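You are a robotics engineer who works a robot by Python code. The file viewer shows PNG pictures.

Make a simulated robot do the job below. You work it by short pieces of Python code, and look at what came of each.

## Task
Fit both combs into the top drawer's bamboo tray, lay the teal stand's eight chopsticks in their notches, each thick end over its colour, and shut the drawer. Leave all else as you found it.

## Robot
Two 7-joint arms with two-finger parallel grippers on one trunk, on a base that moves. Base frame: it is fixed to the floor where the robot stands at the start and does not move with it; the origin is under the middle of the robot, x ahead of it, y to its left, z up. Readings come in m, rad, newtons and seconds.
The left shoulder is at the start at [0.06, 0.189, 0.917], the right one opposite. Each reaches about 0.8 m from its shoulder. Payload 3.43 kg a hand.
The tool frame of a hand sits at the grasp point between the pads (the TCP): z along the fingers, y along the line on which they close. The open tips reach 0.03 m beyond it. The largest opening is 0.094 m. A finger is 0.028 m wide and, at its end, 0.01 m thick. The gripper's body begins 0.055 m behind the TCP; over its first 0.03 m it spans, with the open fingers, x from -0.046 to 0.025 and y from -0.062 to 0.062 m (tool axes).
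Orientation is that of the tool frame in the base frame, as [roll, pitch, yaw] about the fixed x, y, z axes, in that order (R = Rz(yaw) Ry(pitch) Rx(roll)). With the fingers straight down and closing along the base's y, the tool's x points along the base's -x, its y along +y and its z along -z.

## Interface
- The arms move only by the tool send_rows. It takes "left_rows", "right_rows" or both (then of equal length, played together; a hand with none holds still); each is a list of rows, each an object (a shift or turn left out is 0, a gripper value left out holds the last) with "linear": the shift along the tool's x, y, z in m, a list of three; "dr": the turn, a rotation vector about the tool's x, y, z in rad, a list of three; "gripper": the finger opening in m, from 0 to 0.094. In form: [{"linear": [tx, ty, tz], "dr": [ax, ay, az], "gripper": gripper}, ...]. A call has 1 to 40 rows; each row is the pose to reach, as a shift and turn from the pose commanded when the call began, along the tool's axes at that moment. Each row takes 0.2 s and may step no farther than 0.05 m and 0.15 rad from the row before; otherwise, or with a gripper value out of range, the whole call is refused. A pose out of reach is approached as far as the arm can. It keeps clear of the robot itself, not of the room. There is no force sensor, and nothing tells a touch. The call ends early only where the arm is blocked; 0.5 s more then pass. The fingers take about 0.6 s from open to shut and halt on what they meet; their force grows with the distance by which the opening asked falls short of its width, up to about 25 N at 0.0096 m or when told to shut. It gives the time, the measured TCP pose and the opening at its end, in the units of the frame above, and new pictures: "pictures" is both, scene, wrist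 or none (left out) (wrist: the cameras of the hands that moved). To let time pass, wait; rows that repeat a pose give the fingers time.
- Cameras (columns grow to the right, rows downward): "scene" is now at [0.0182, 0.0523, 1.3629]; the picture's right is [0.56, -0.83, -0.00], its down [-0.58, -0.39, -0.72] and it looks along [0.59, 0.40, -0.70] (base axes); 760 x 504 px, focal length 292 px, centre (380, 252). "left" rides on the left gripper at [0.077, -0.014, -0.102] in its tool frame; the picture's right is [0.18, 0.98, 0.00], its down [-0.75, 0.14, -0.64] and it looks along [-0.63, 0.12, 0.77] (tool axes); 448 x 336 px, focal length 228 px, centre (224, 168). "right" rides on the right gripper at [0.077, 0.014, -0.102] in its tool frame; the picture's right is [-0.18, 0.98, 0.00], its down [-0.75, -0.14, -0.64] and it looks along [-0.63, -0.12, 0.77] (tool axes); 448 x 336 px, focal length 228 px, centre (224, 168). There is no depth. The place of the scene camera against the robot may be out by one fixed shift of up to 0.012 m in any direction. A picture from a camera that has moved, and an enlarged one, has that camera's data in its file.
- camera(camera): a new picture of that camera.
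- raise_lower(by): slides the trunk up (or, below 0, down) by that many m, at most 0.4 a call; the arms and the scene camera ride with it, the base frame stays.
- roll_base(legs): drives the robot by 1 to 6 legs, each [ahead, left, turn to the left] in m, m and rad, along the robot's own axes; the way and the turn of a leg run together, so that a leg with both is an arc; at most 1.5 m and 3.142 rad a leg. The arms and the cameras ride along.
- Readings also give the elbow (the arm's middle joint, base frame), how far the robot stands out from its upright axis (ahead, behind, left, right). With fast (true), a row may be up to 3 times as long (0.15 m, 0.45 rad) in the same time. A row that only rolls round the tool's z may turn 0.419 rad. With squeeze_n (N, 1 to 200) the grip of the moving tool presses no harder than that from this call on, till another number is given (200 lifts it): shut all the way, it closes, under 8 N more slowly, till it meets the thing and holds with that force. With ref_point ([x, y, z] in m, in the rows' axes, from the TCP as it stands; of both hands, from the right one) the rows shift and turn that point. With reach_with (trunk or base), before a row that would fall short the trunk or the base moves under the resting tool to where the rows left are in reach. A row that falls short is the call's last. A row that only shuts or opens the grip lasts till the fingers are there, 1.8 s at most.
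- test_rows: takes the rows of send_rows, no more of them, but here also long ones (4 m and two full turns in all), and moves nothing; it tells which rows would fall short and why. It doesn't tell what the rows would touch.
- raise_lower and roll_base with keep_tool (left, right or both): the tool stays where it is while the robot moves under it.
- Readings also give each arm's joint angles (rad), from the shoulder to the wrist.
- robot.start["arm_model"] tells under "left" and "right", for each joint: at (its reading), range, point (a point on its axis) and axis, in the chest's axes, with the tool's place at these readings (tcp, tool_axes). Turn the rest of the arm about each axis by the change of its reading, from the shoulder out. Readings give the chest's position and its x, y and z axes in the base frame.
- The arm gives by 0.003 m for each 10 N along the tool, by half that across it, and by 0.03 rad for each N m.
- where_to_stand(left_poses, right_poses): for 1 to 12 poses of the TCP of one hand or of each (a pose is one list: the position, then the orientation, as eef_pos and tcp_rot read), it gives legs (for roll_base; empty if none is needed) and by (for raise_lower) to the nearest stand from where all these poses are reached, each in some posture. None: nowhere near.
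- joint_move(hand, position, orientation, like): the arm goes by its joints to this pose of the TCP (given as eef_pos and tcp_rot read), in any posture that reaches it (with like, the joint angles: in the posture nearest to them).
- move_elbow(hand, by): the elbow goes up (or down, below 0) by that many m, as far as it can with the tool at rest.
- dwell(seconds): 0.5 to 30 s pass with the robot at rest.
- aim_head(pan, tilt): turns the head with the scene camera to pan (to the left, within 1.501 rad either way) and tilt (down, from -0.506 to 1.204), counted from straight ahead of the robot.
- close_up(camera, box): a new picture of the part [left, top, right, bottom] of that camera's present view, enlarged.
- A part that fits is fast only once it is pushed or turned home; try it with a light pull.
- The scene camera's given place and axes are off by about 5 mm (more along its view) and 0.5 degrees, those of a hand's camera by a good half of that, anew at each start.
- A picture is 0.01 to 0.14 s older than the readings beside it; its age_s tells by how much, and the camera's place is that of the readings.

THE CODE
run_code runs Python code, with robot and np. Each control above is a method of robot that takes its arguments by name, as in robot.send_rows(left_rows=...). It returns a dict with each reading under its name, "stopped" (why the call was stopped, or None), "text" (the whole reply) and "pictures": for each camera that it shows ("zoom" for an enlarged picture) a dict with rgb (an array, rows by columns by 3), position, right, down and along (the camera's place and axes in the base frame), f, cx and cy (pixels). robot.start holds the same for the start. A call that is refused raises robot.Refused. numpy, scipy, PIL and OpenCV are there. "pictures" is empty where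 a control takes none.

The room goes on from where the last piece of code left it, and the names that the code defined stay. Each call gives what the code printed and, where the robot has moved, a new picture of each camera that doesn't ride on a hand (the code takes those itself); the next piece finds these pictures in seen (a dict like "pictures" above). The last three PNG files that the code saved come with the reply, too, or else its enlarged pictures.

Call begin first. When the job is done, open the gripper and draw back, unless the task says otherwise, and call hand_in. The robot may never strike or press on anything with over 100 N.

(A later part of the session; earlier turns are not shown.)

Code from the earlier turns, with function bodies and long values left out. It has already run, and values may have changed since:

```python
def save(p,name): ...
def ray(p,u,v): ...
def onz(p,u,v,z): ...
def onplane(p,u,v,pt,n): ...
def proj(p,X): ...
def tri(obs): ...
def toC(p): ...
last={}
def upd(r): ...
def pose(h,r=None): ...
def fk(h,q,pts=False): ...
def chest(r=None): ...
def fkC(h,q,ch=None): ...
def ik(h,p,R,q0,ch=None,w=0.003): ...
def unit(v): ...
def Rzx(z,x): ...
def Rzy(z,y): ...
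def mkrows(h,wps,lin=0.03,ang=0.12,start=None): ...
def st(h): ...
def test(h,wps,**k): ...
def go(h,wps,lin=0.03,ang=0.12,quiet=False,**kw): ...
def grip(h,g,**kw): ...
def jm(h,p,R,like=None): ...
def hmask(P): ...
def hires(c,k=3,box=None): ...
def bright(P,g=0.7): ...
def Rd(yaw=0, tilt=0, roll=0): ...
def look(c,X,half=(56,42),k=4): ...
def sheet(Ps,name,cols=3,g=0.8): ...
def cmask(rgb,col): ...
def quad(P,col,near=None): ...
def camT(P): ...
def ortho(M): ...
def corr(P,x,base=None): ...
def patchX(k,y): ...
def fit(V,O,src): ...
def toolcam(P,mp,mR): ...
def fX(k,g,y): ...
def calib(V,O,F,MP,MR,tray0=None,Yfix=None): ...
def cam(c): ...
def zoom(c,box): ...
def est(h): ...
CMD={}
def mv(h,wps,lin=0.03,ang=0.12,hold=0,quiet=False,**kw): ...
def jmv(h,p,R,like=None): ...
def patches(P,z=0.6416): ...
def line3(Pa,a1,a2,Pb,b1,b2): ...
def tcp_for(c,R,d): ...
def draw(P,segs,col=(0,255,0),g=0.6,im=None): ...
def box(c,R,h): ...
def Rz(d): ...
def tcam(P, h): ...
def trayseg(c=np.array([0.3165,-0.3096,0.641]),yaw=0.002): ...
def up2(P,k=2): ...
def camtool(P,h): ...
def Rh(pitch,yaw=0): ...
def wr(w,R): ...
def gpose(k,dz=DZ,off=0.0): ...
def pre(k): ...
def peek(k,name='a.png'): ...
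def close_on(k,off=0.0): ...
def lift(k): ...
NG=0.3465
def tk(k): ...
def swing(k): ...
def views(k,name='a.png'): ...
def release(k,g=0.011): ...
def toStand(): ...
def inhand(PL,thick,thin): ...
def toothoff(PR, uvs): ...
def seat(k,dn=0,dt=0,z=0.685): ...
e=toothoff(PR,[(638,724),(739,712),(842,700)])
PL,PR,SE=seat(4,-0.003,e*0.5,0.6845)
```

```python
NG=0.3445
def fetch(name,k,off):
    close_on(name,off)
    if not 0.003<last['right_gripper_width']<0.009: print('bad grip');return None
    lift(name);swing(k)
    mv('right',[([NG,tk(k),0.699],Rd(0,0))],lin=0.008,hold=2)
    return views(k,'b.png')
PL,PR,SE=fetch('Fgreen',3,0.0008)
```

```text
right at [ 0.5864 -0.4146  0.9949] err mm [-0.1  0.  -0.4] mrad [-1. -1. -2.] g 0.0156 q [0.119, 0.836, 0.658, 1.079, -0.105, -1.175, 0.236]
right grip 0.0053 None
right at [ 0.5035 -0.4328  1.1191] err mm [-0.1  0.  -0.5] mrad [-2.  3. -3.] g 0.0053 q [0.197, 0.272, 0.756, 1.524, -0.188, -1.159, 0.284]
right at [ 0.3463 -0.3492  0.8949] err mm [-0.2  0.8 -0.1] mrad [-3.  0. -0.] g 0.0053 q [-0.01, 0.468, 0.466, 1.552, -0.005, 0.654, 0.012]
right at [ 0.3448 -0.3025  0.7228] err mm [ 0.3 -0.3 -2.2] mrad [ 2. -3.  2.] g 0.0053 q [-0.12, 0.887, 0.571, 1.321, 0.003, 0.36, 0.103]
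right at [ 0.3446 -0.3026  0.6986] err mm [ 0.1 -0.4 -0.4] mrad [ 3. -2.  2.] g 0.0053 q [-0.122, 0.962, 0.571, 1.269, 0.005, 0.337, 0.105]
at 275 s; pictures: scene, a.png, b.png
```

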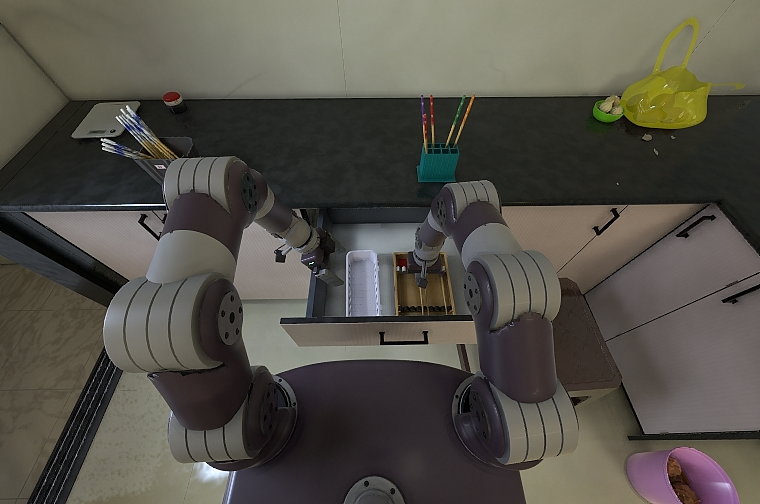

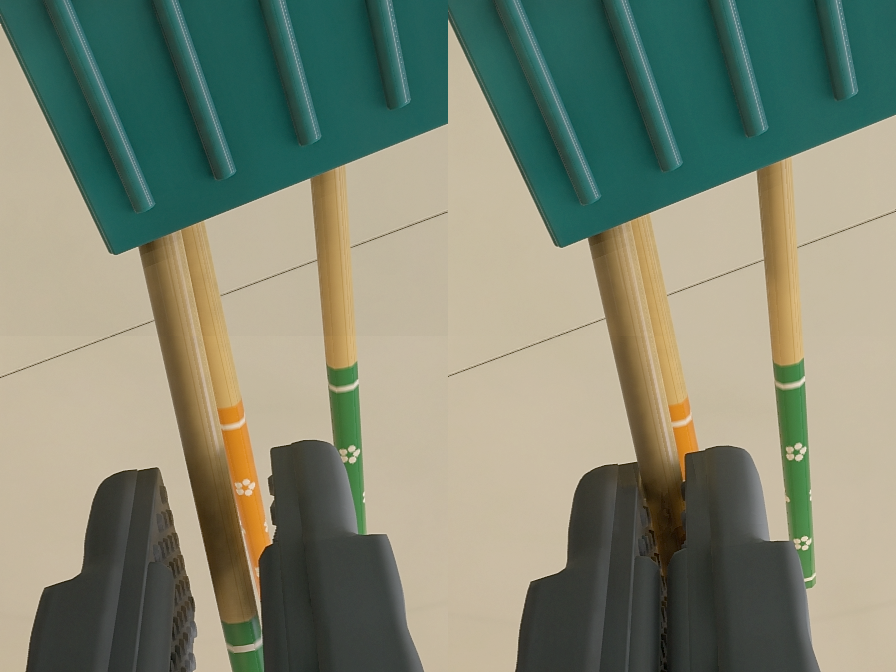

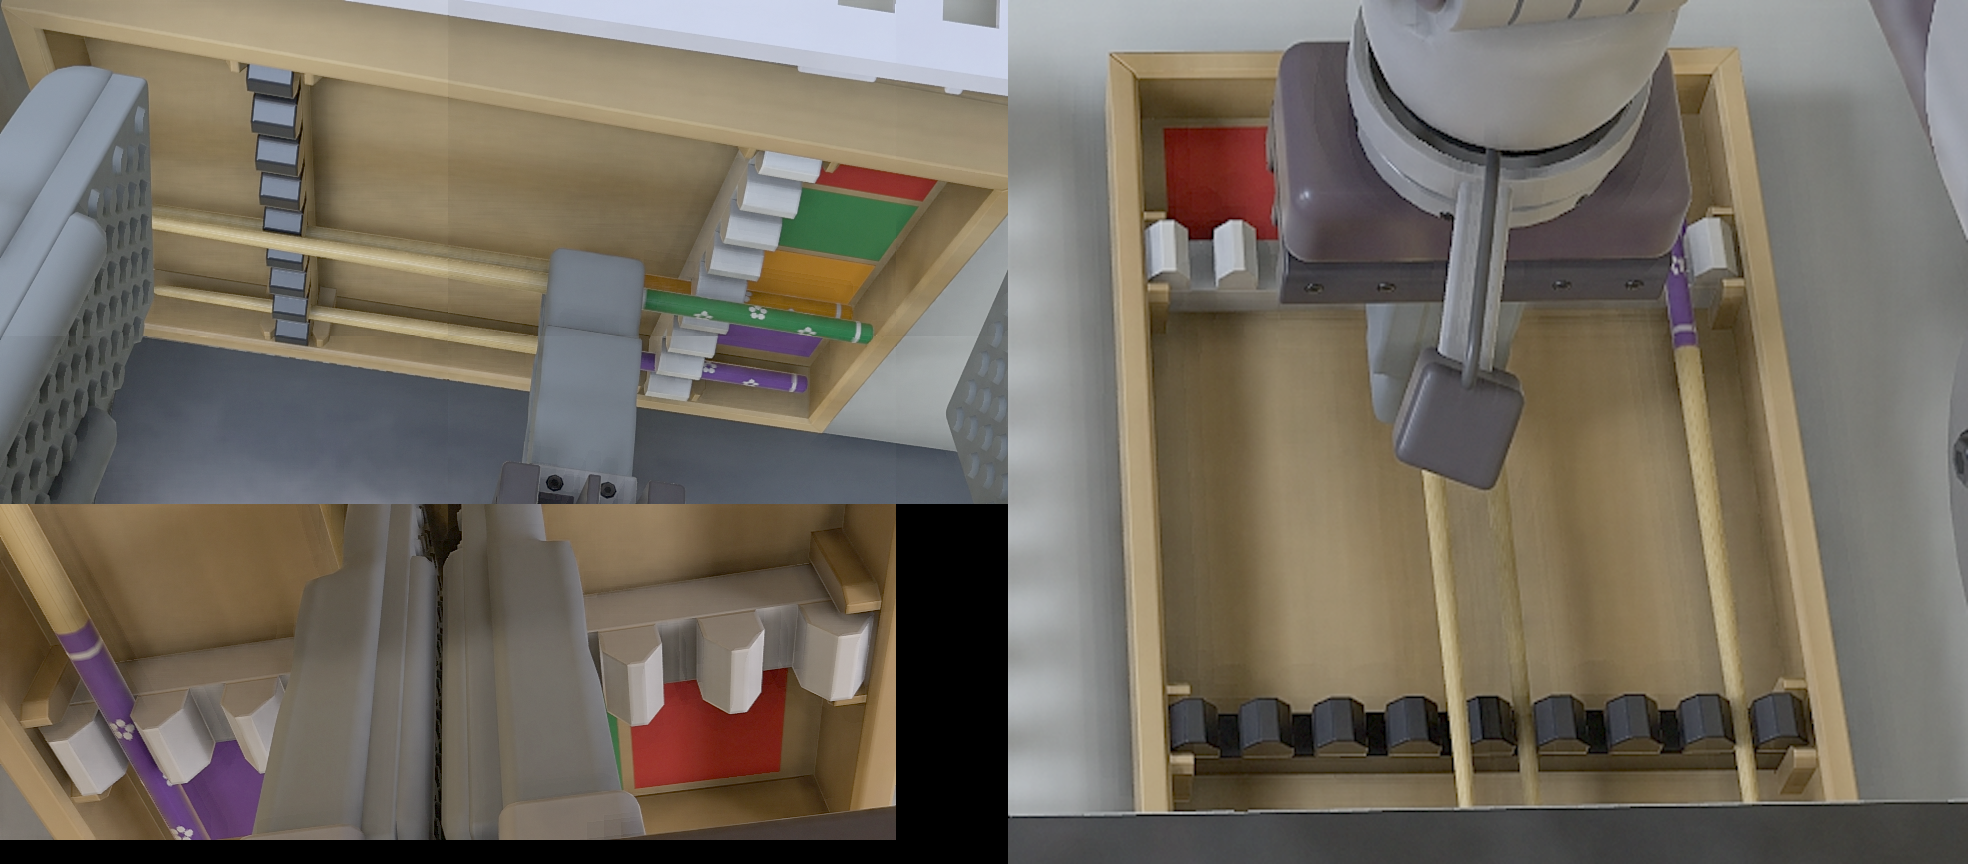

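```python
A,B=inhand(PL,(872,334),(160,223))
e=toothoff(PR,[(640,725),(740,713),(843,701)])
def autoseat(k,A,B,e,bias=0.0,zc=0.6615):
    p,R=est('right');pc=CMD['right'][0]
    dn=0.4362-(p[0]-A[0]);z=zc+(A[2]*0.7+B[2]*0.3)-(p[2]-pc[2])*0.5
    print('dn',dn,'z',z);return seat(k,dn,(e+0.0005)*0.7+bias,z)
PL,PR,SE=autoseat(3,A,B,e)
```

```text
thick [ 0.4376 -0.3026  0.6739] [-0.0929 -0.0003  0.025 ] thin [ 0.2132 -0.3026  0.6724] [0.1315 0.0002 0.026 ]
notch minus stick [-0.3 -0.4 -0.6]
dn -0.0013421948594216082 z 0.6869425571558196
right at [ 0.3432 -0.3029  0.6865] err mm [ 0.1 -0.7 -0.4] mrad [ 2. -0.  2.] g 0.0053 q [-0.122, 0.997, 0.571, 1.246, 0.005, 0.325, 0.105]
at 277 s; pictures: scene, a.png
```

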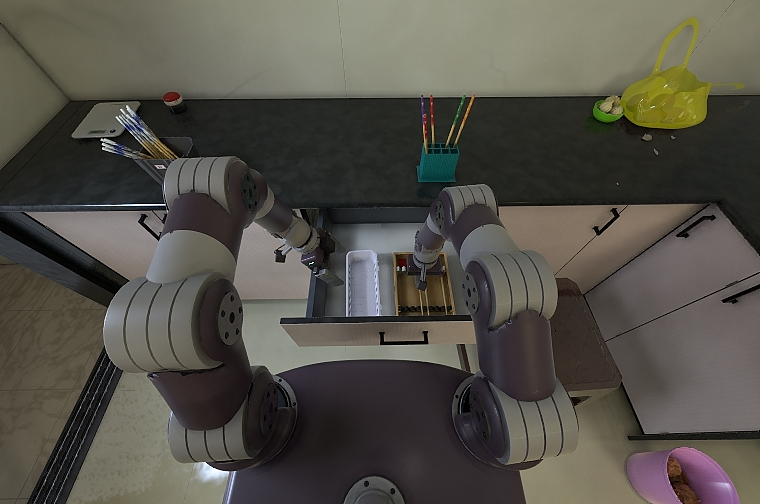

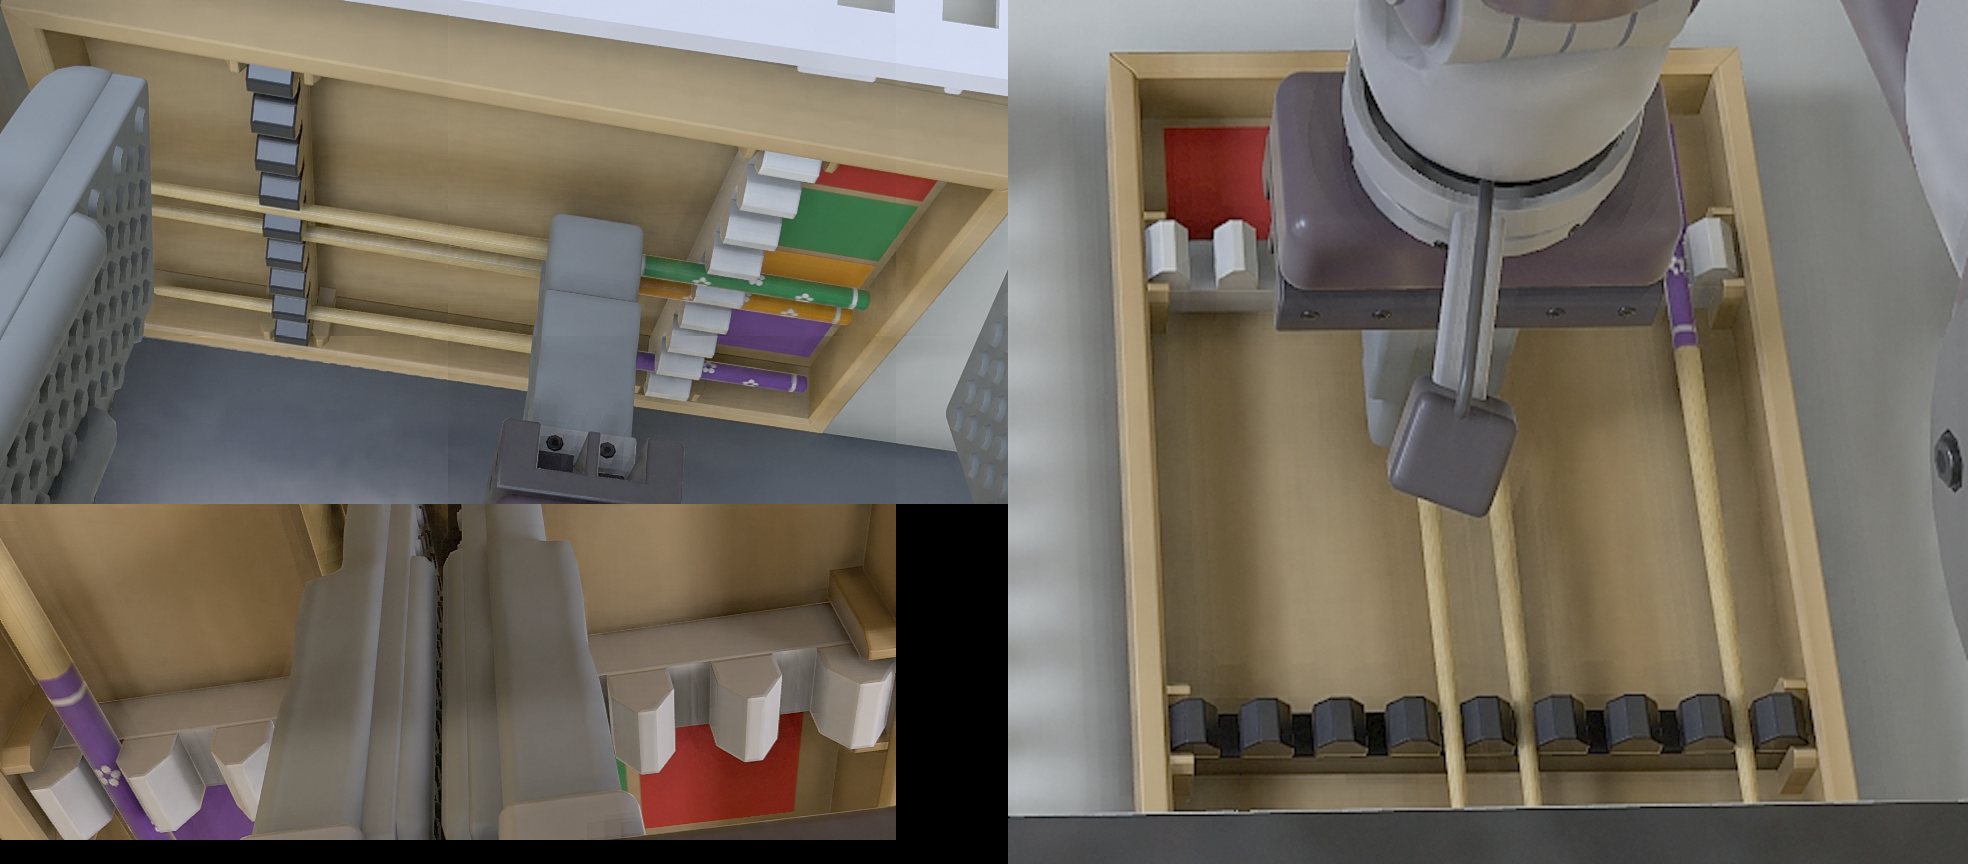

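```python
release(3,0.009)
toStand();P=pre('Fred')
```

```text
right grip 0.0095 None
right at [ 0.3448 -0.3499  0.8965] err mm [0.3 0.1 1.5] mrad [-2.  1.  2.] g 0.0158 q [-0.009, 0.457, 0.473, 1.552, -0.003, 0.658, -0.002]
right at [ 0.4914 -0.3518  1.0301] err mm [1.4 0.  0.1] mrad [-1.  2.  0.] g 0.0158 q [-0.007, 0.325, 0.855, 1.543, 0.005, -1.15, -0.002]
right at [ 0.5626 -0.3088  0.9922] err mm [0.3 0.4 1.1] mrad [-1.  3.  1.] g 0.0158 q [-0.089, 0.737, 0.766, 1.138, 0.047, -1.239, -0.202]
at 286 s; pictures: scene, b.png, a.png
```

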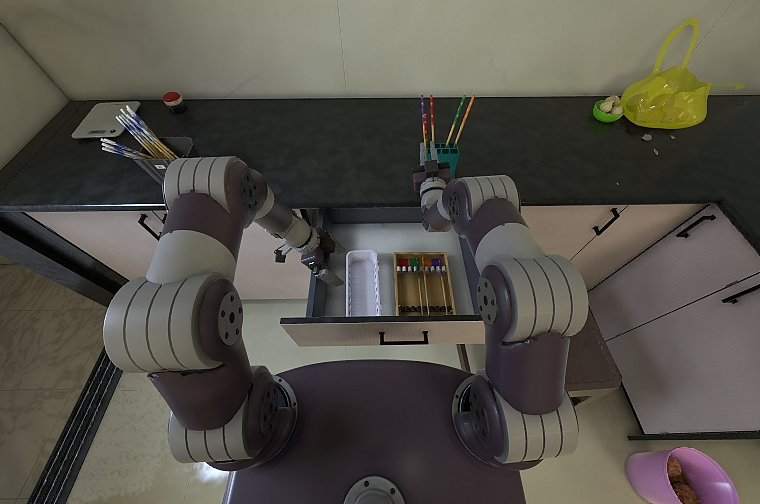

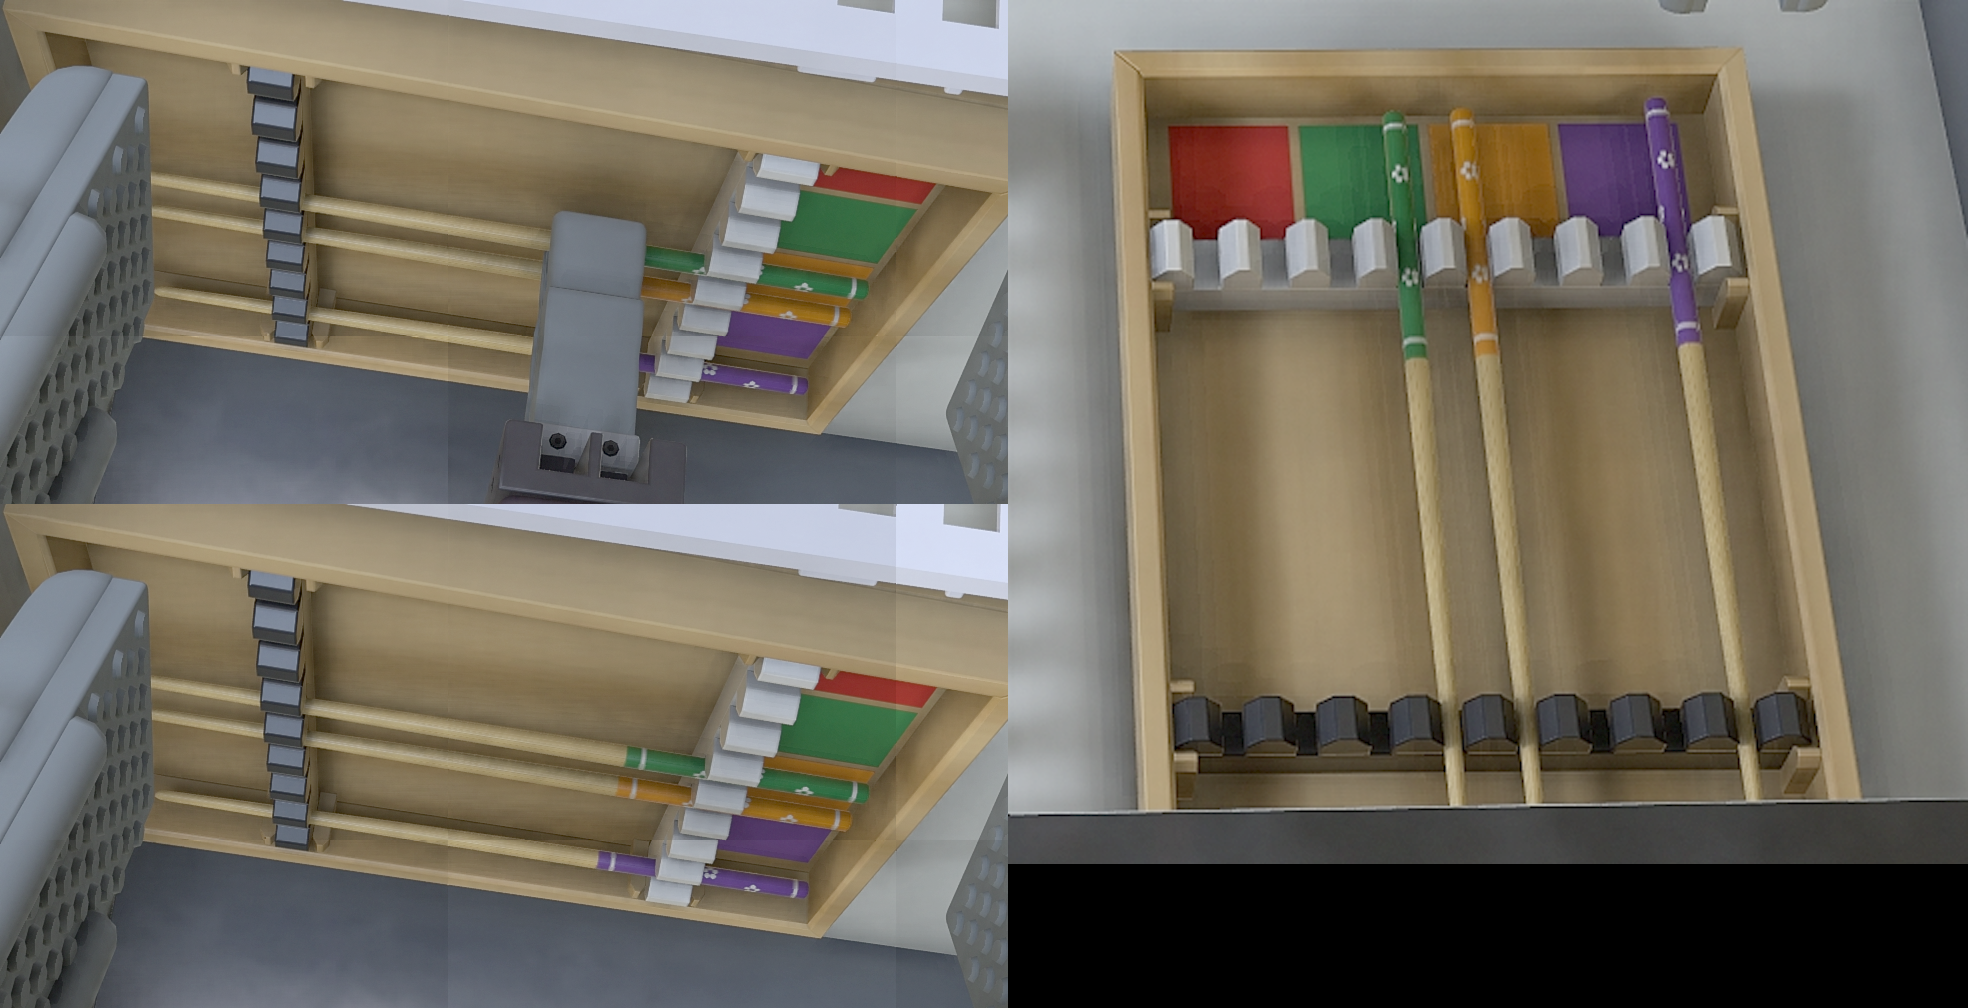

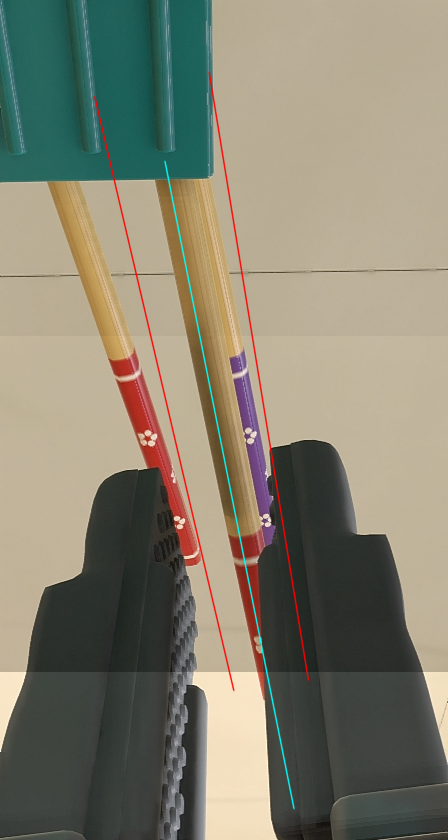

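```python
TC=-0.3129
PL,PR,SE=fetch('Fred',0,0.0004)
```

```text
right at [ 0.5872 -0.3085  0.9951] err mm [ 0.7 -0.5 -0.1] mrad [-1.  3.  1.] g 0.0158 q [-0.086, 0.808, 0.702, 1.054, 0.045, -1.162, -0.204]
right grip 0.0055 None
right at [ 0.5058 -0.2893  1.1206] err mm [2.2 0.6 1.2] mrad [0. 1. 2.] g 0.0055 q [-0.152, 0.237, 0.805, 1.499, 0.117, -1.141, -0.246]
right at [ 0.3484 -0.3491  0.8937] err mm [ 1.9  0.9 -1.3] mrad [ 0.  0. -0.] g 0.0055 q [-0.009, 0.478, 0.489, 1.529, 0.0, 0.646, 0.007]
right at [ 0.3445 -0.2454  0.7251] err mm [0.  1.  0.1] mrad [ 2. -2. -0.] g 0.0055 q [-0.257, 0.92, 0.564, 1.265, 0.003, 0.389, 0.243]
right at [ 0.345  -0.245   0.6992] err mm [0.5 1.4 0.2] mrad [ 3. -2. -0.] g 0.0055 q [-0.257, 1.002, 0.56, 1.208, 0.003, 0.368, 0.243]
at 302 s; pictures: scene, a.png, b.png
```

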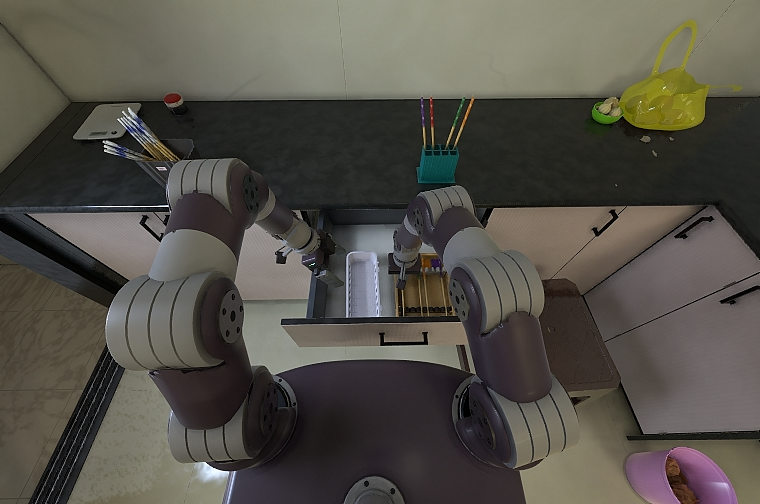

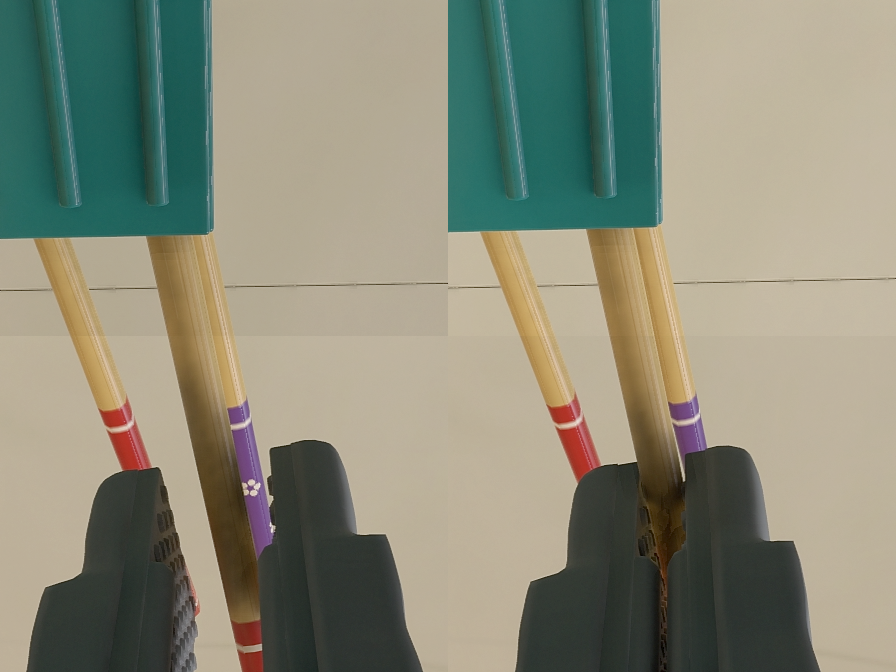

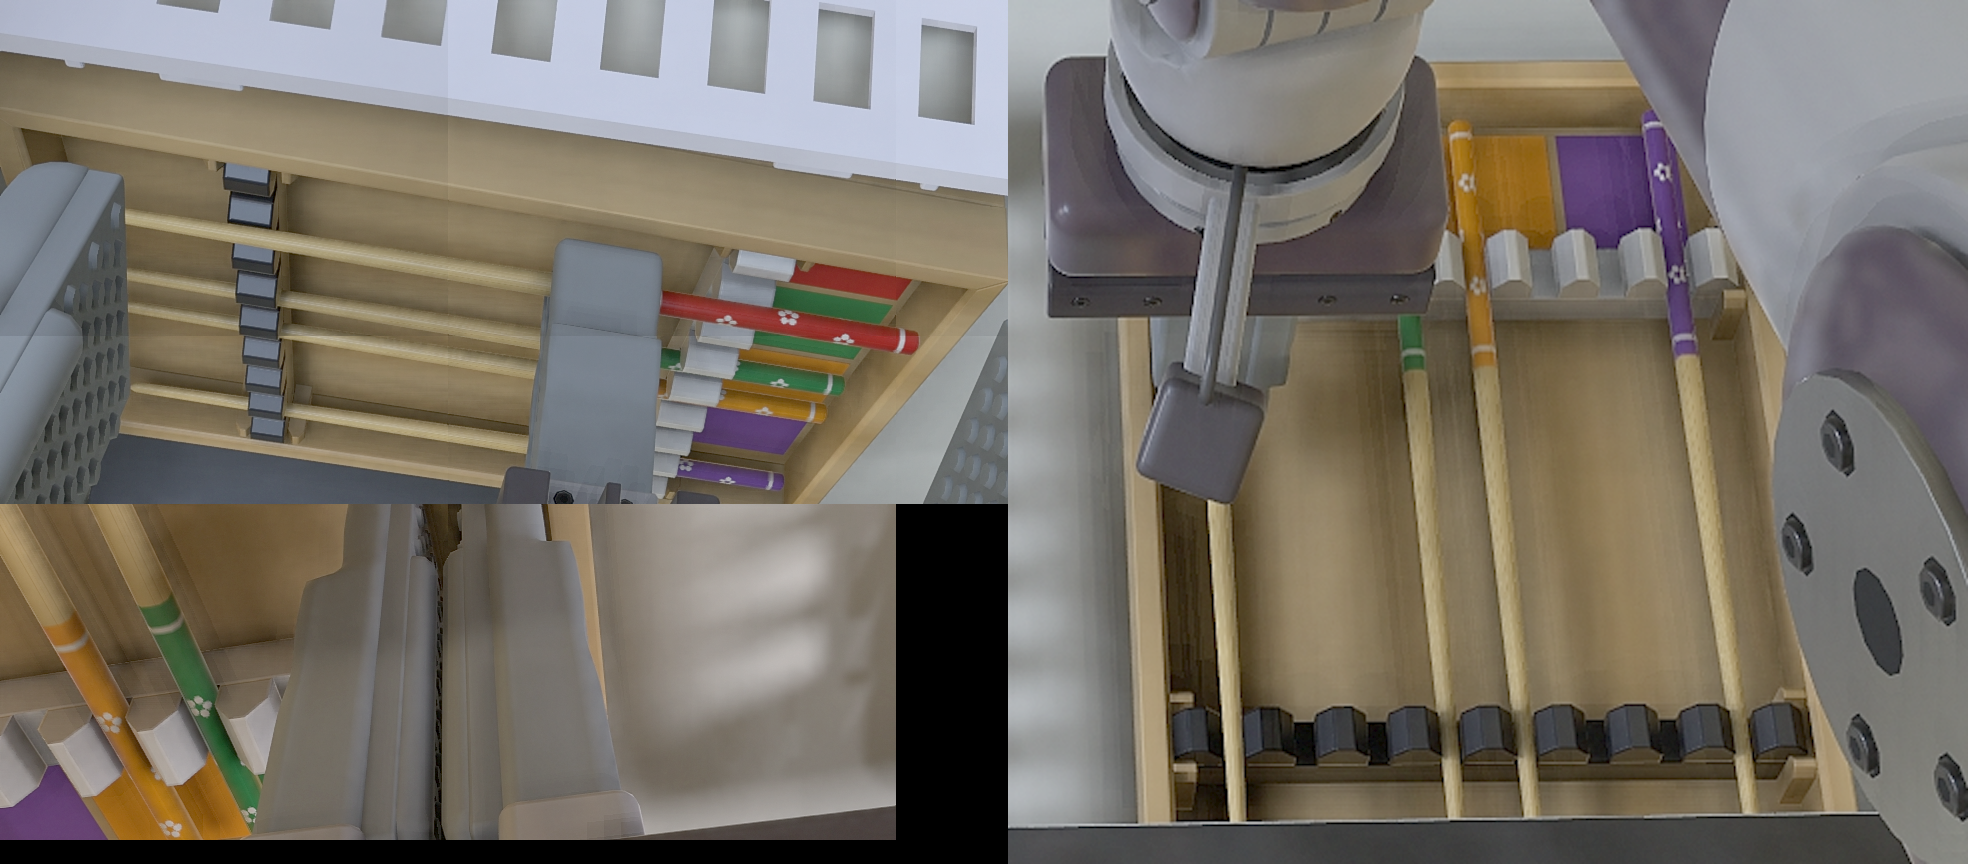

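```python
A,B=inhand(PL,(917,343),(135,218))
e=toothoff(PR,[(181,783),(96,794)])
PL,PR,SE=autoseat(0,A,B,-0.002,zc=0.6645)
```

```text
thick [ 0.437  -0.245   0.6749] [-0.092  -0.      0.0245] thin [ 0.2206 -0.245   0.6746] [ 0.1244 -0.0001  0.0244]
notch minus stick [1.6 2.1]
dn -0.0007821539001779398 z 0.6888488114402064
right at [ 0.3444 -0.2461  0.6898] err mm [0.7 1.3 1. ] mrad [ 2. -1. -1.] g 0.0055 q [-0.255, 1.028, 0.562, 1.19, 0.003, 0.358, 0.241]
at 303 s; pictures: scene, a.png
```

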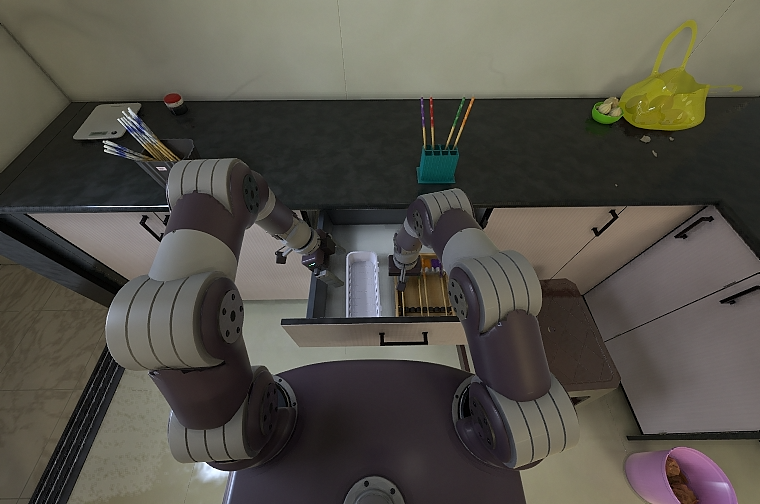

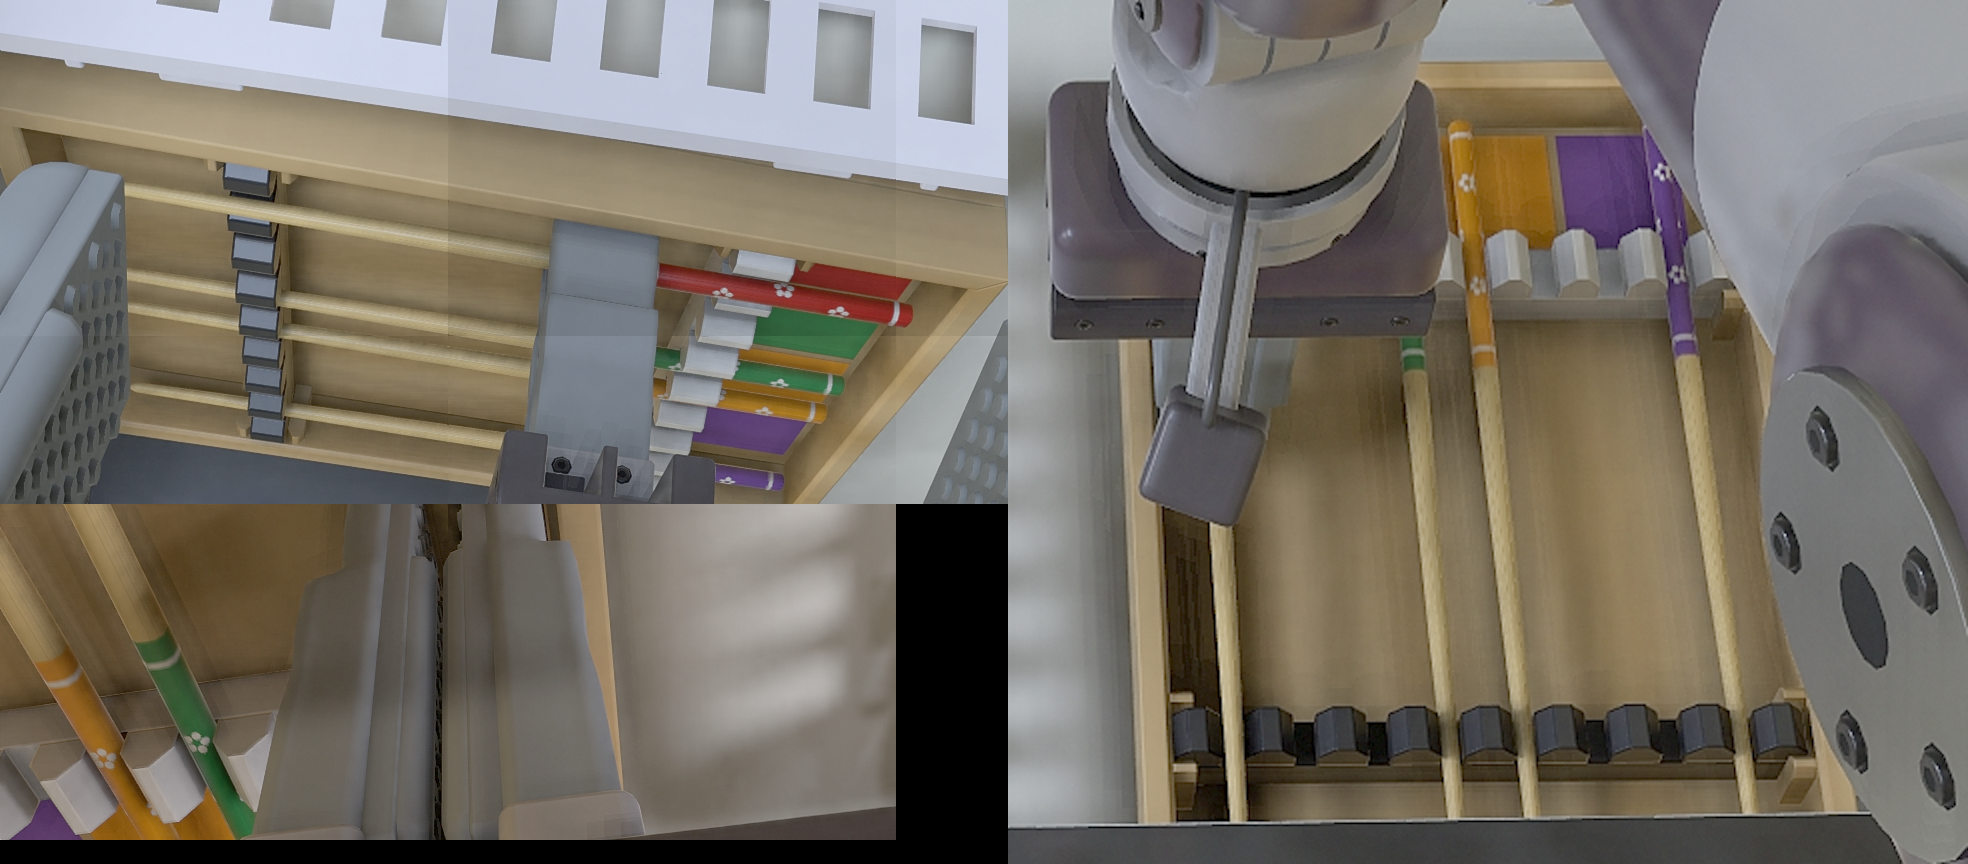

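```python
release(0,0.009)
toStand()
p,R=gpose('Bgreen',0.14);mv('right',[(p,R)],lin=0.03)
P=pre('Bgreen')
```

```text
right grip 0.0083 None
right at [ 0.3442 -0.3476  0.8954] err mm [-0.3  2.4  0.4] mrad [-4. -2. -1.] g 0.0156 q [-0.014, 0.459, 0.499, 1.543, -0.007, 0.637, 0.009]
right at [ 0.4909 -0.3521  1.0301] err mm [ 0.9 -0.3  0.1] mrad [-0. -1. -3.] g 0.0156 q [-0.007, 0.056, 1.216, 1.271, 0.009, -0.974, -0.005]
right at [ 0.5348 -0.3955  1.023 ] err mm [ 2.9 -0.5 -0.1] mrad [ 1. -2. -1.] g 0.0156 q [0.12, 0.206, 1.044, 1.152, -0.257, -0.679, 0.356]
right at [ 0.6197 -0.3932  1.0074] err mm [-0.9 -0.9 -0.5] mrad [ 1. -2. -3.] g 0.0156 q [0.093, 0.607, 0.81, 0.82, -0.267, -0.515, 0.393]
at 313 s; pictures: scene, b.png, a.png
```

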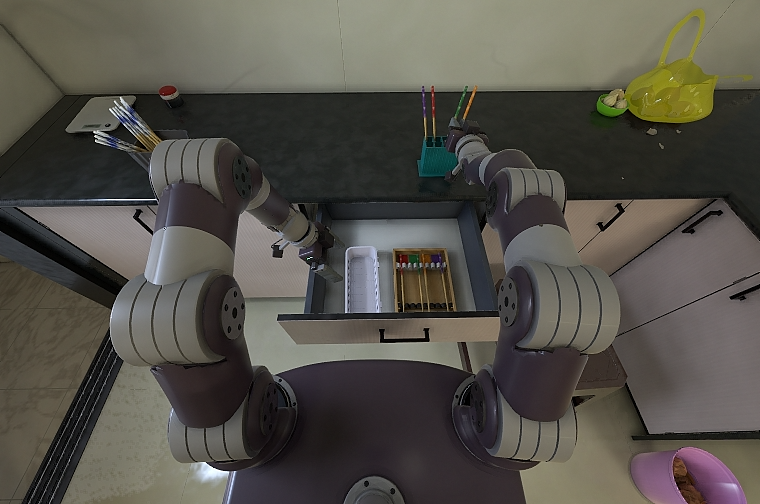

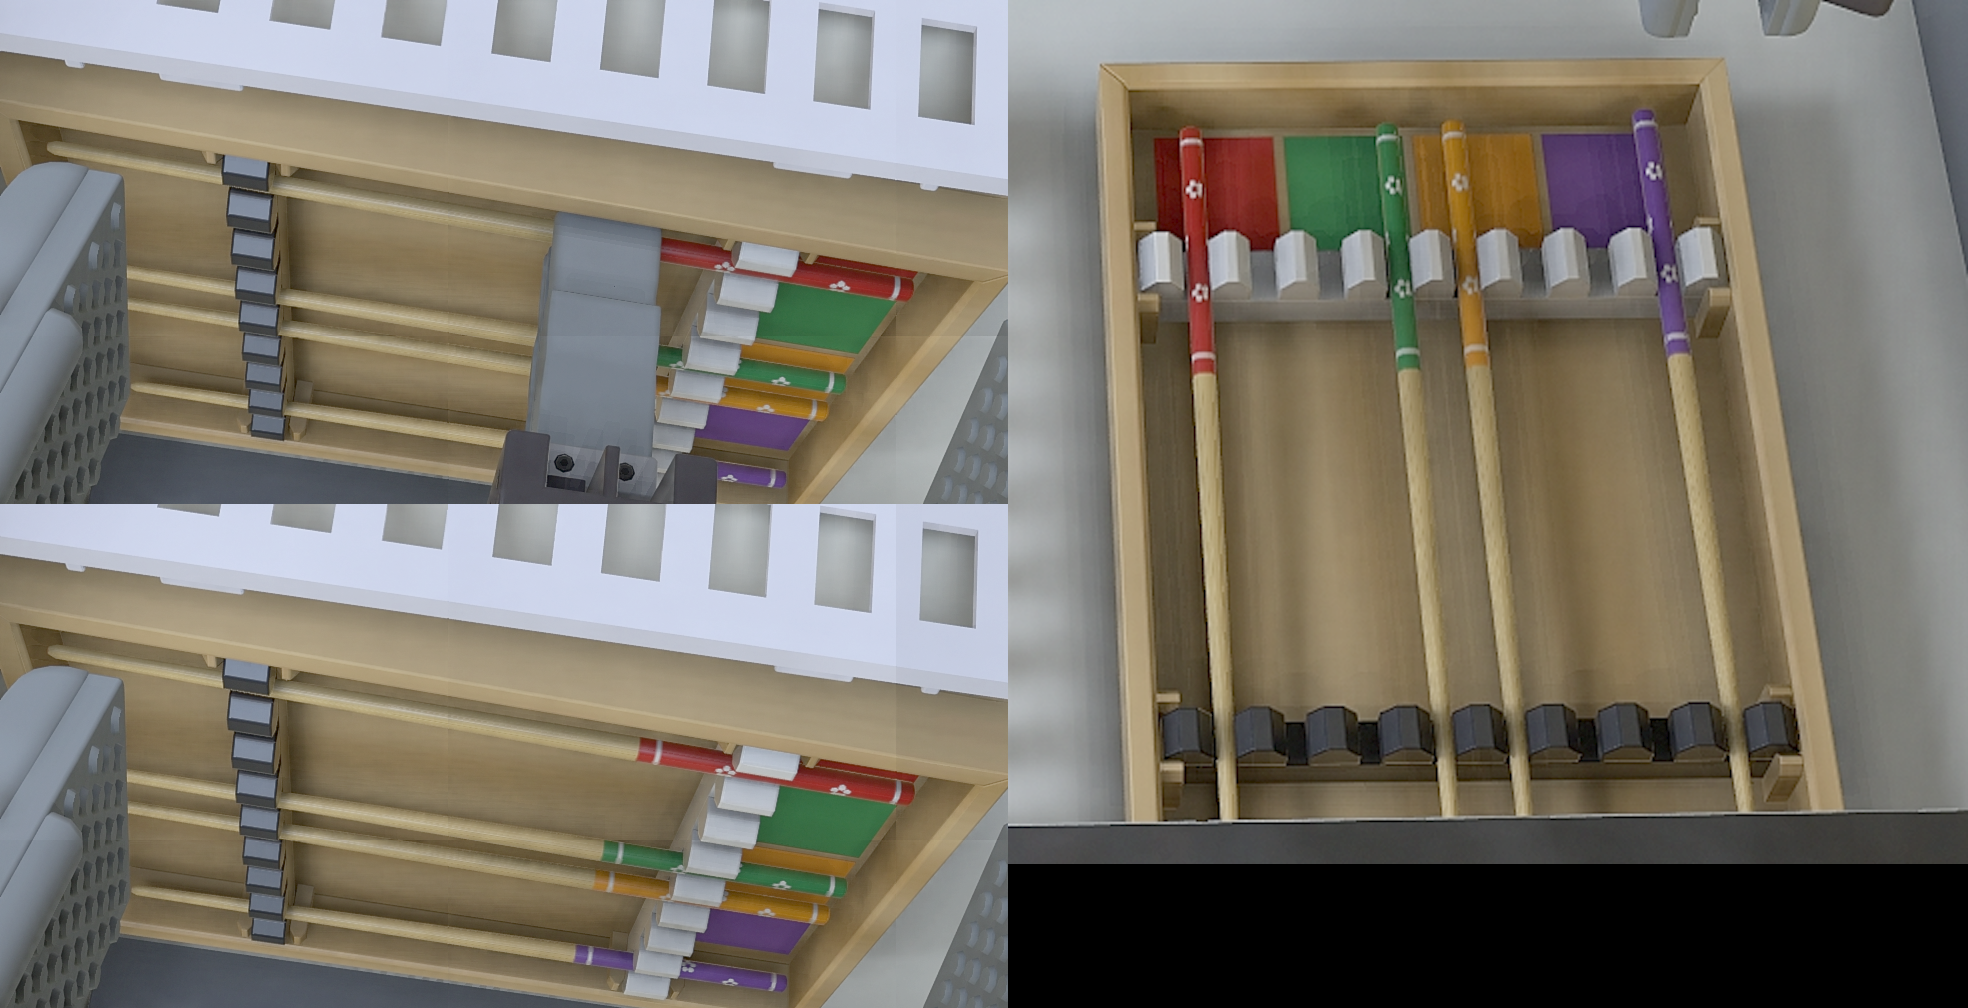

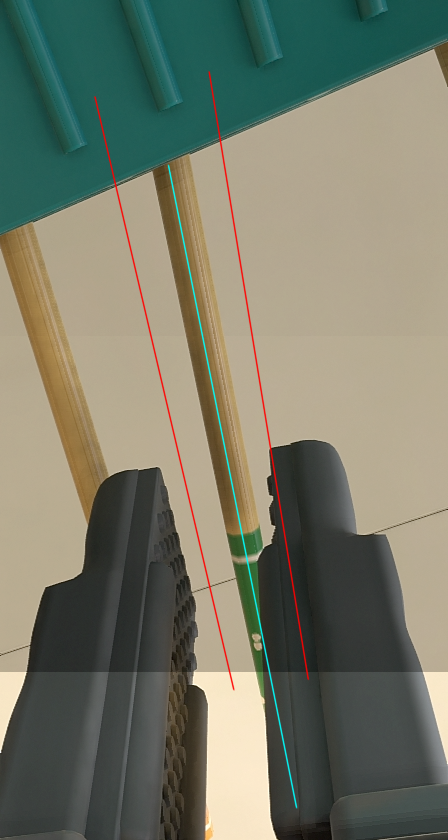

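```python
TC=-0.3108
st('left')
PL,PR,SE=fetch('Bgreen',2,0.0)
```

```text
left p [ 0.3149 -0.0494  0.8305] z [ 0.001 -0.469 -0.883] x [-0.002  0.883 -0.469] g 0.0943 q [0.059, 0.497, 0.595, 1.621, 0.885, 0.651, -2.393] chest [-0.124 -0.158  1.061]
right at [ 0.6455 -0.3928  1.0038] err mm [ 0.8 -1.2  0. ] mrad [-0. -2. -3.] g 0.0156 q [0.086, 0.744, 0.707, 0.719, -0.291, -0.449, 0.424]
right grip 0.0053 None
right at [ 0.5992 -0.409   1.1269] err mm [ 1.7  0.8 -1.1] mrad [ 2.  1. -1.] g 0.0053 q [0.133, 0.382, 0.648, 1.04, -0.494, -0.368, 0.618]
right at [ 0.3469 -0.3502  0.8958] err mm [ 0.4 -0.2  0.8] mrad [-3.  1.  1.] g 0.0053 q [-0.009, 0.342, 0.665, 1.395, -0.003, 0.74, 0.009]
right at [ 0.3446 -0.2799  0.7243] err mm [ 0.1  2.4 -0.7] mrad [ 1. -1. -0.] g 0.0053 q [-0.176, 0.766, 0.759, 1.182, 0.0, 0.433, 0.164]
right at [ 0.3463 -0.281   0.6978] err mm [ 1.8  1.3 -1.2] mrad [ 0.  0. -0.] g 0.0053 q [-0.175, 0.853, 0.752, 1.124, 0.0, 0.41, 0.162]
at 329 s; pictures: scene, a.png, b.png
```

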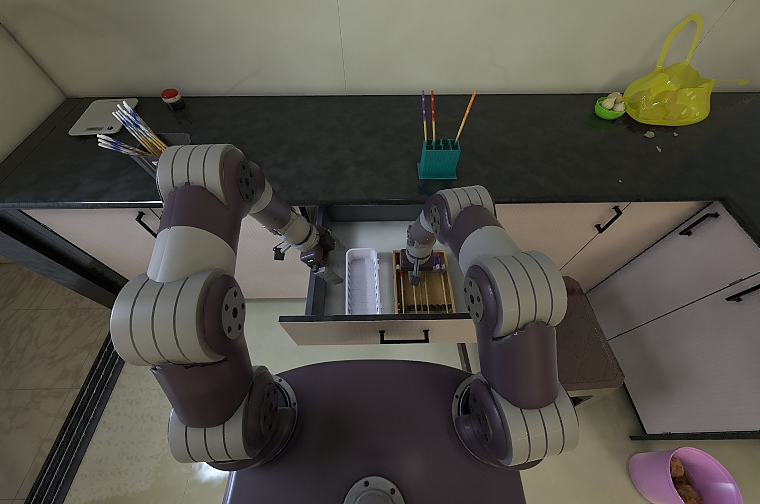

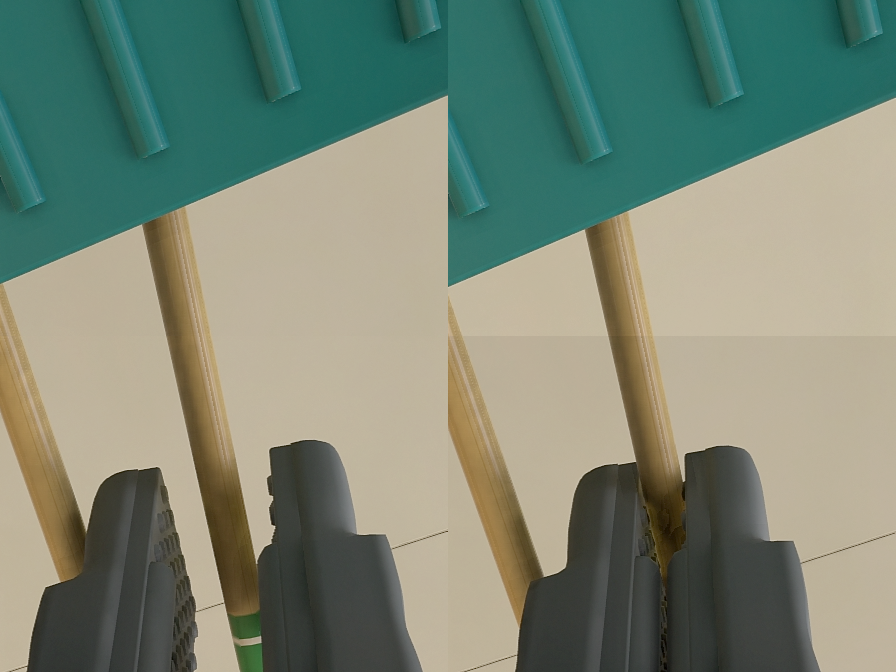

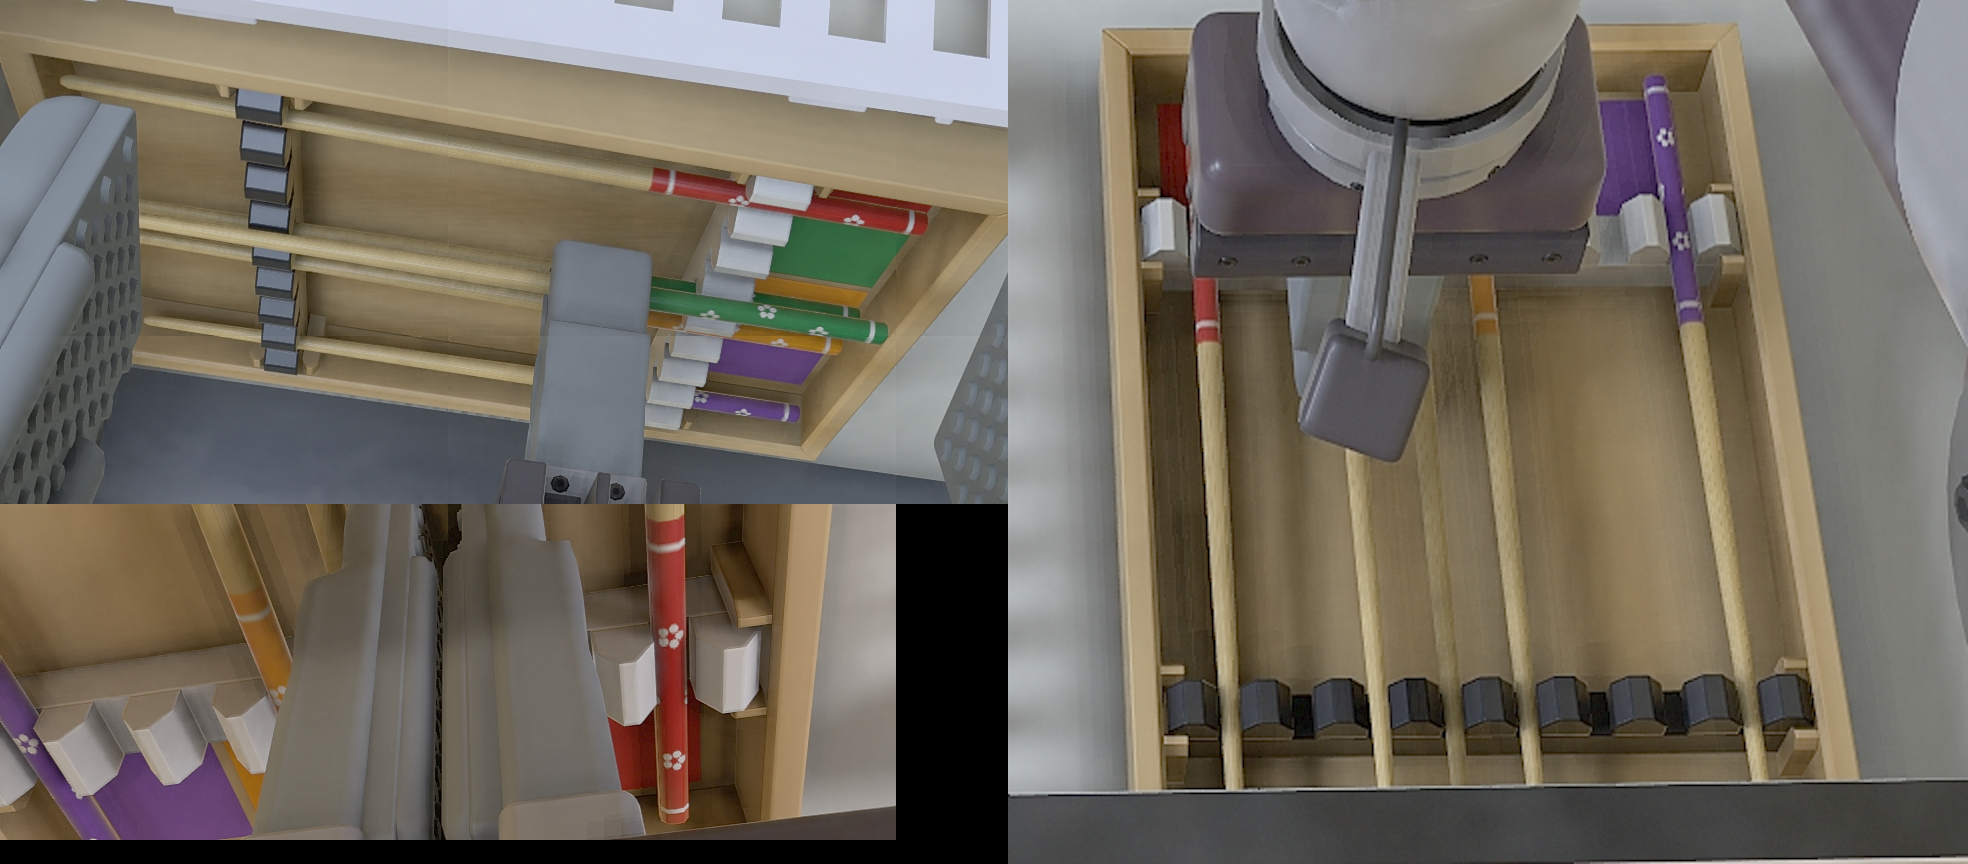

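```python
A,B=inhand(PL,(886,334),(148,222))
e=toothoff(PR,[(633,725),(734,713)])
PL,PR,SE=autoseat(2,A,B,e,zc=0.665)
```

```text
thick [ 0.4375 -0.281   0.6741] [-0.0912  0.      0.0237] thin [ 0.2159 -0.281   0.6744] [ 0.1303 -0.0001  0.0235]
notch minus stick [-2.  -2.2]
dn -0.00128698402126326 z 0.6892106310639314
right at [ 0.343  -0.2825  0.6896] err mm [-0.2  1.   0.4] mrad [ 1. -0. -0.] g 0.0053 q [-0.171, 0.874, 0.757, 1.115, 0.0, 0.393, 0.159]
at 331 s; pictures: scene, a.png
```

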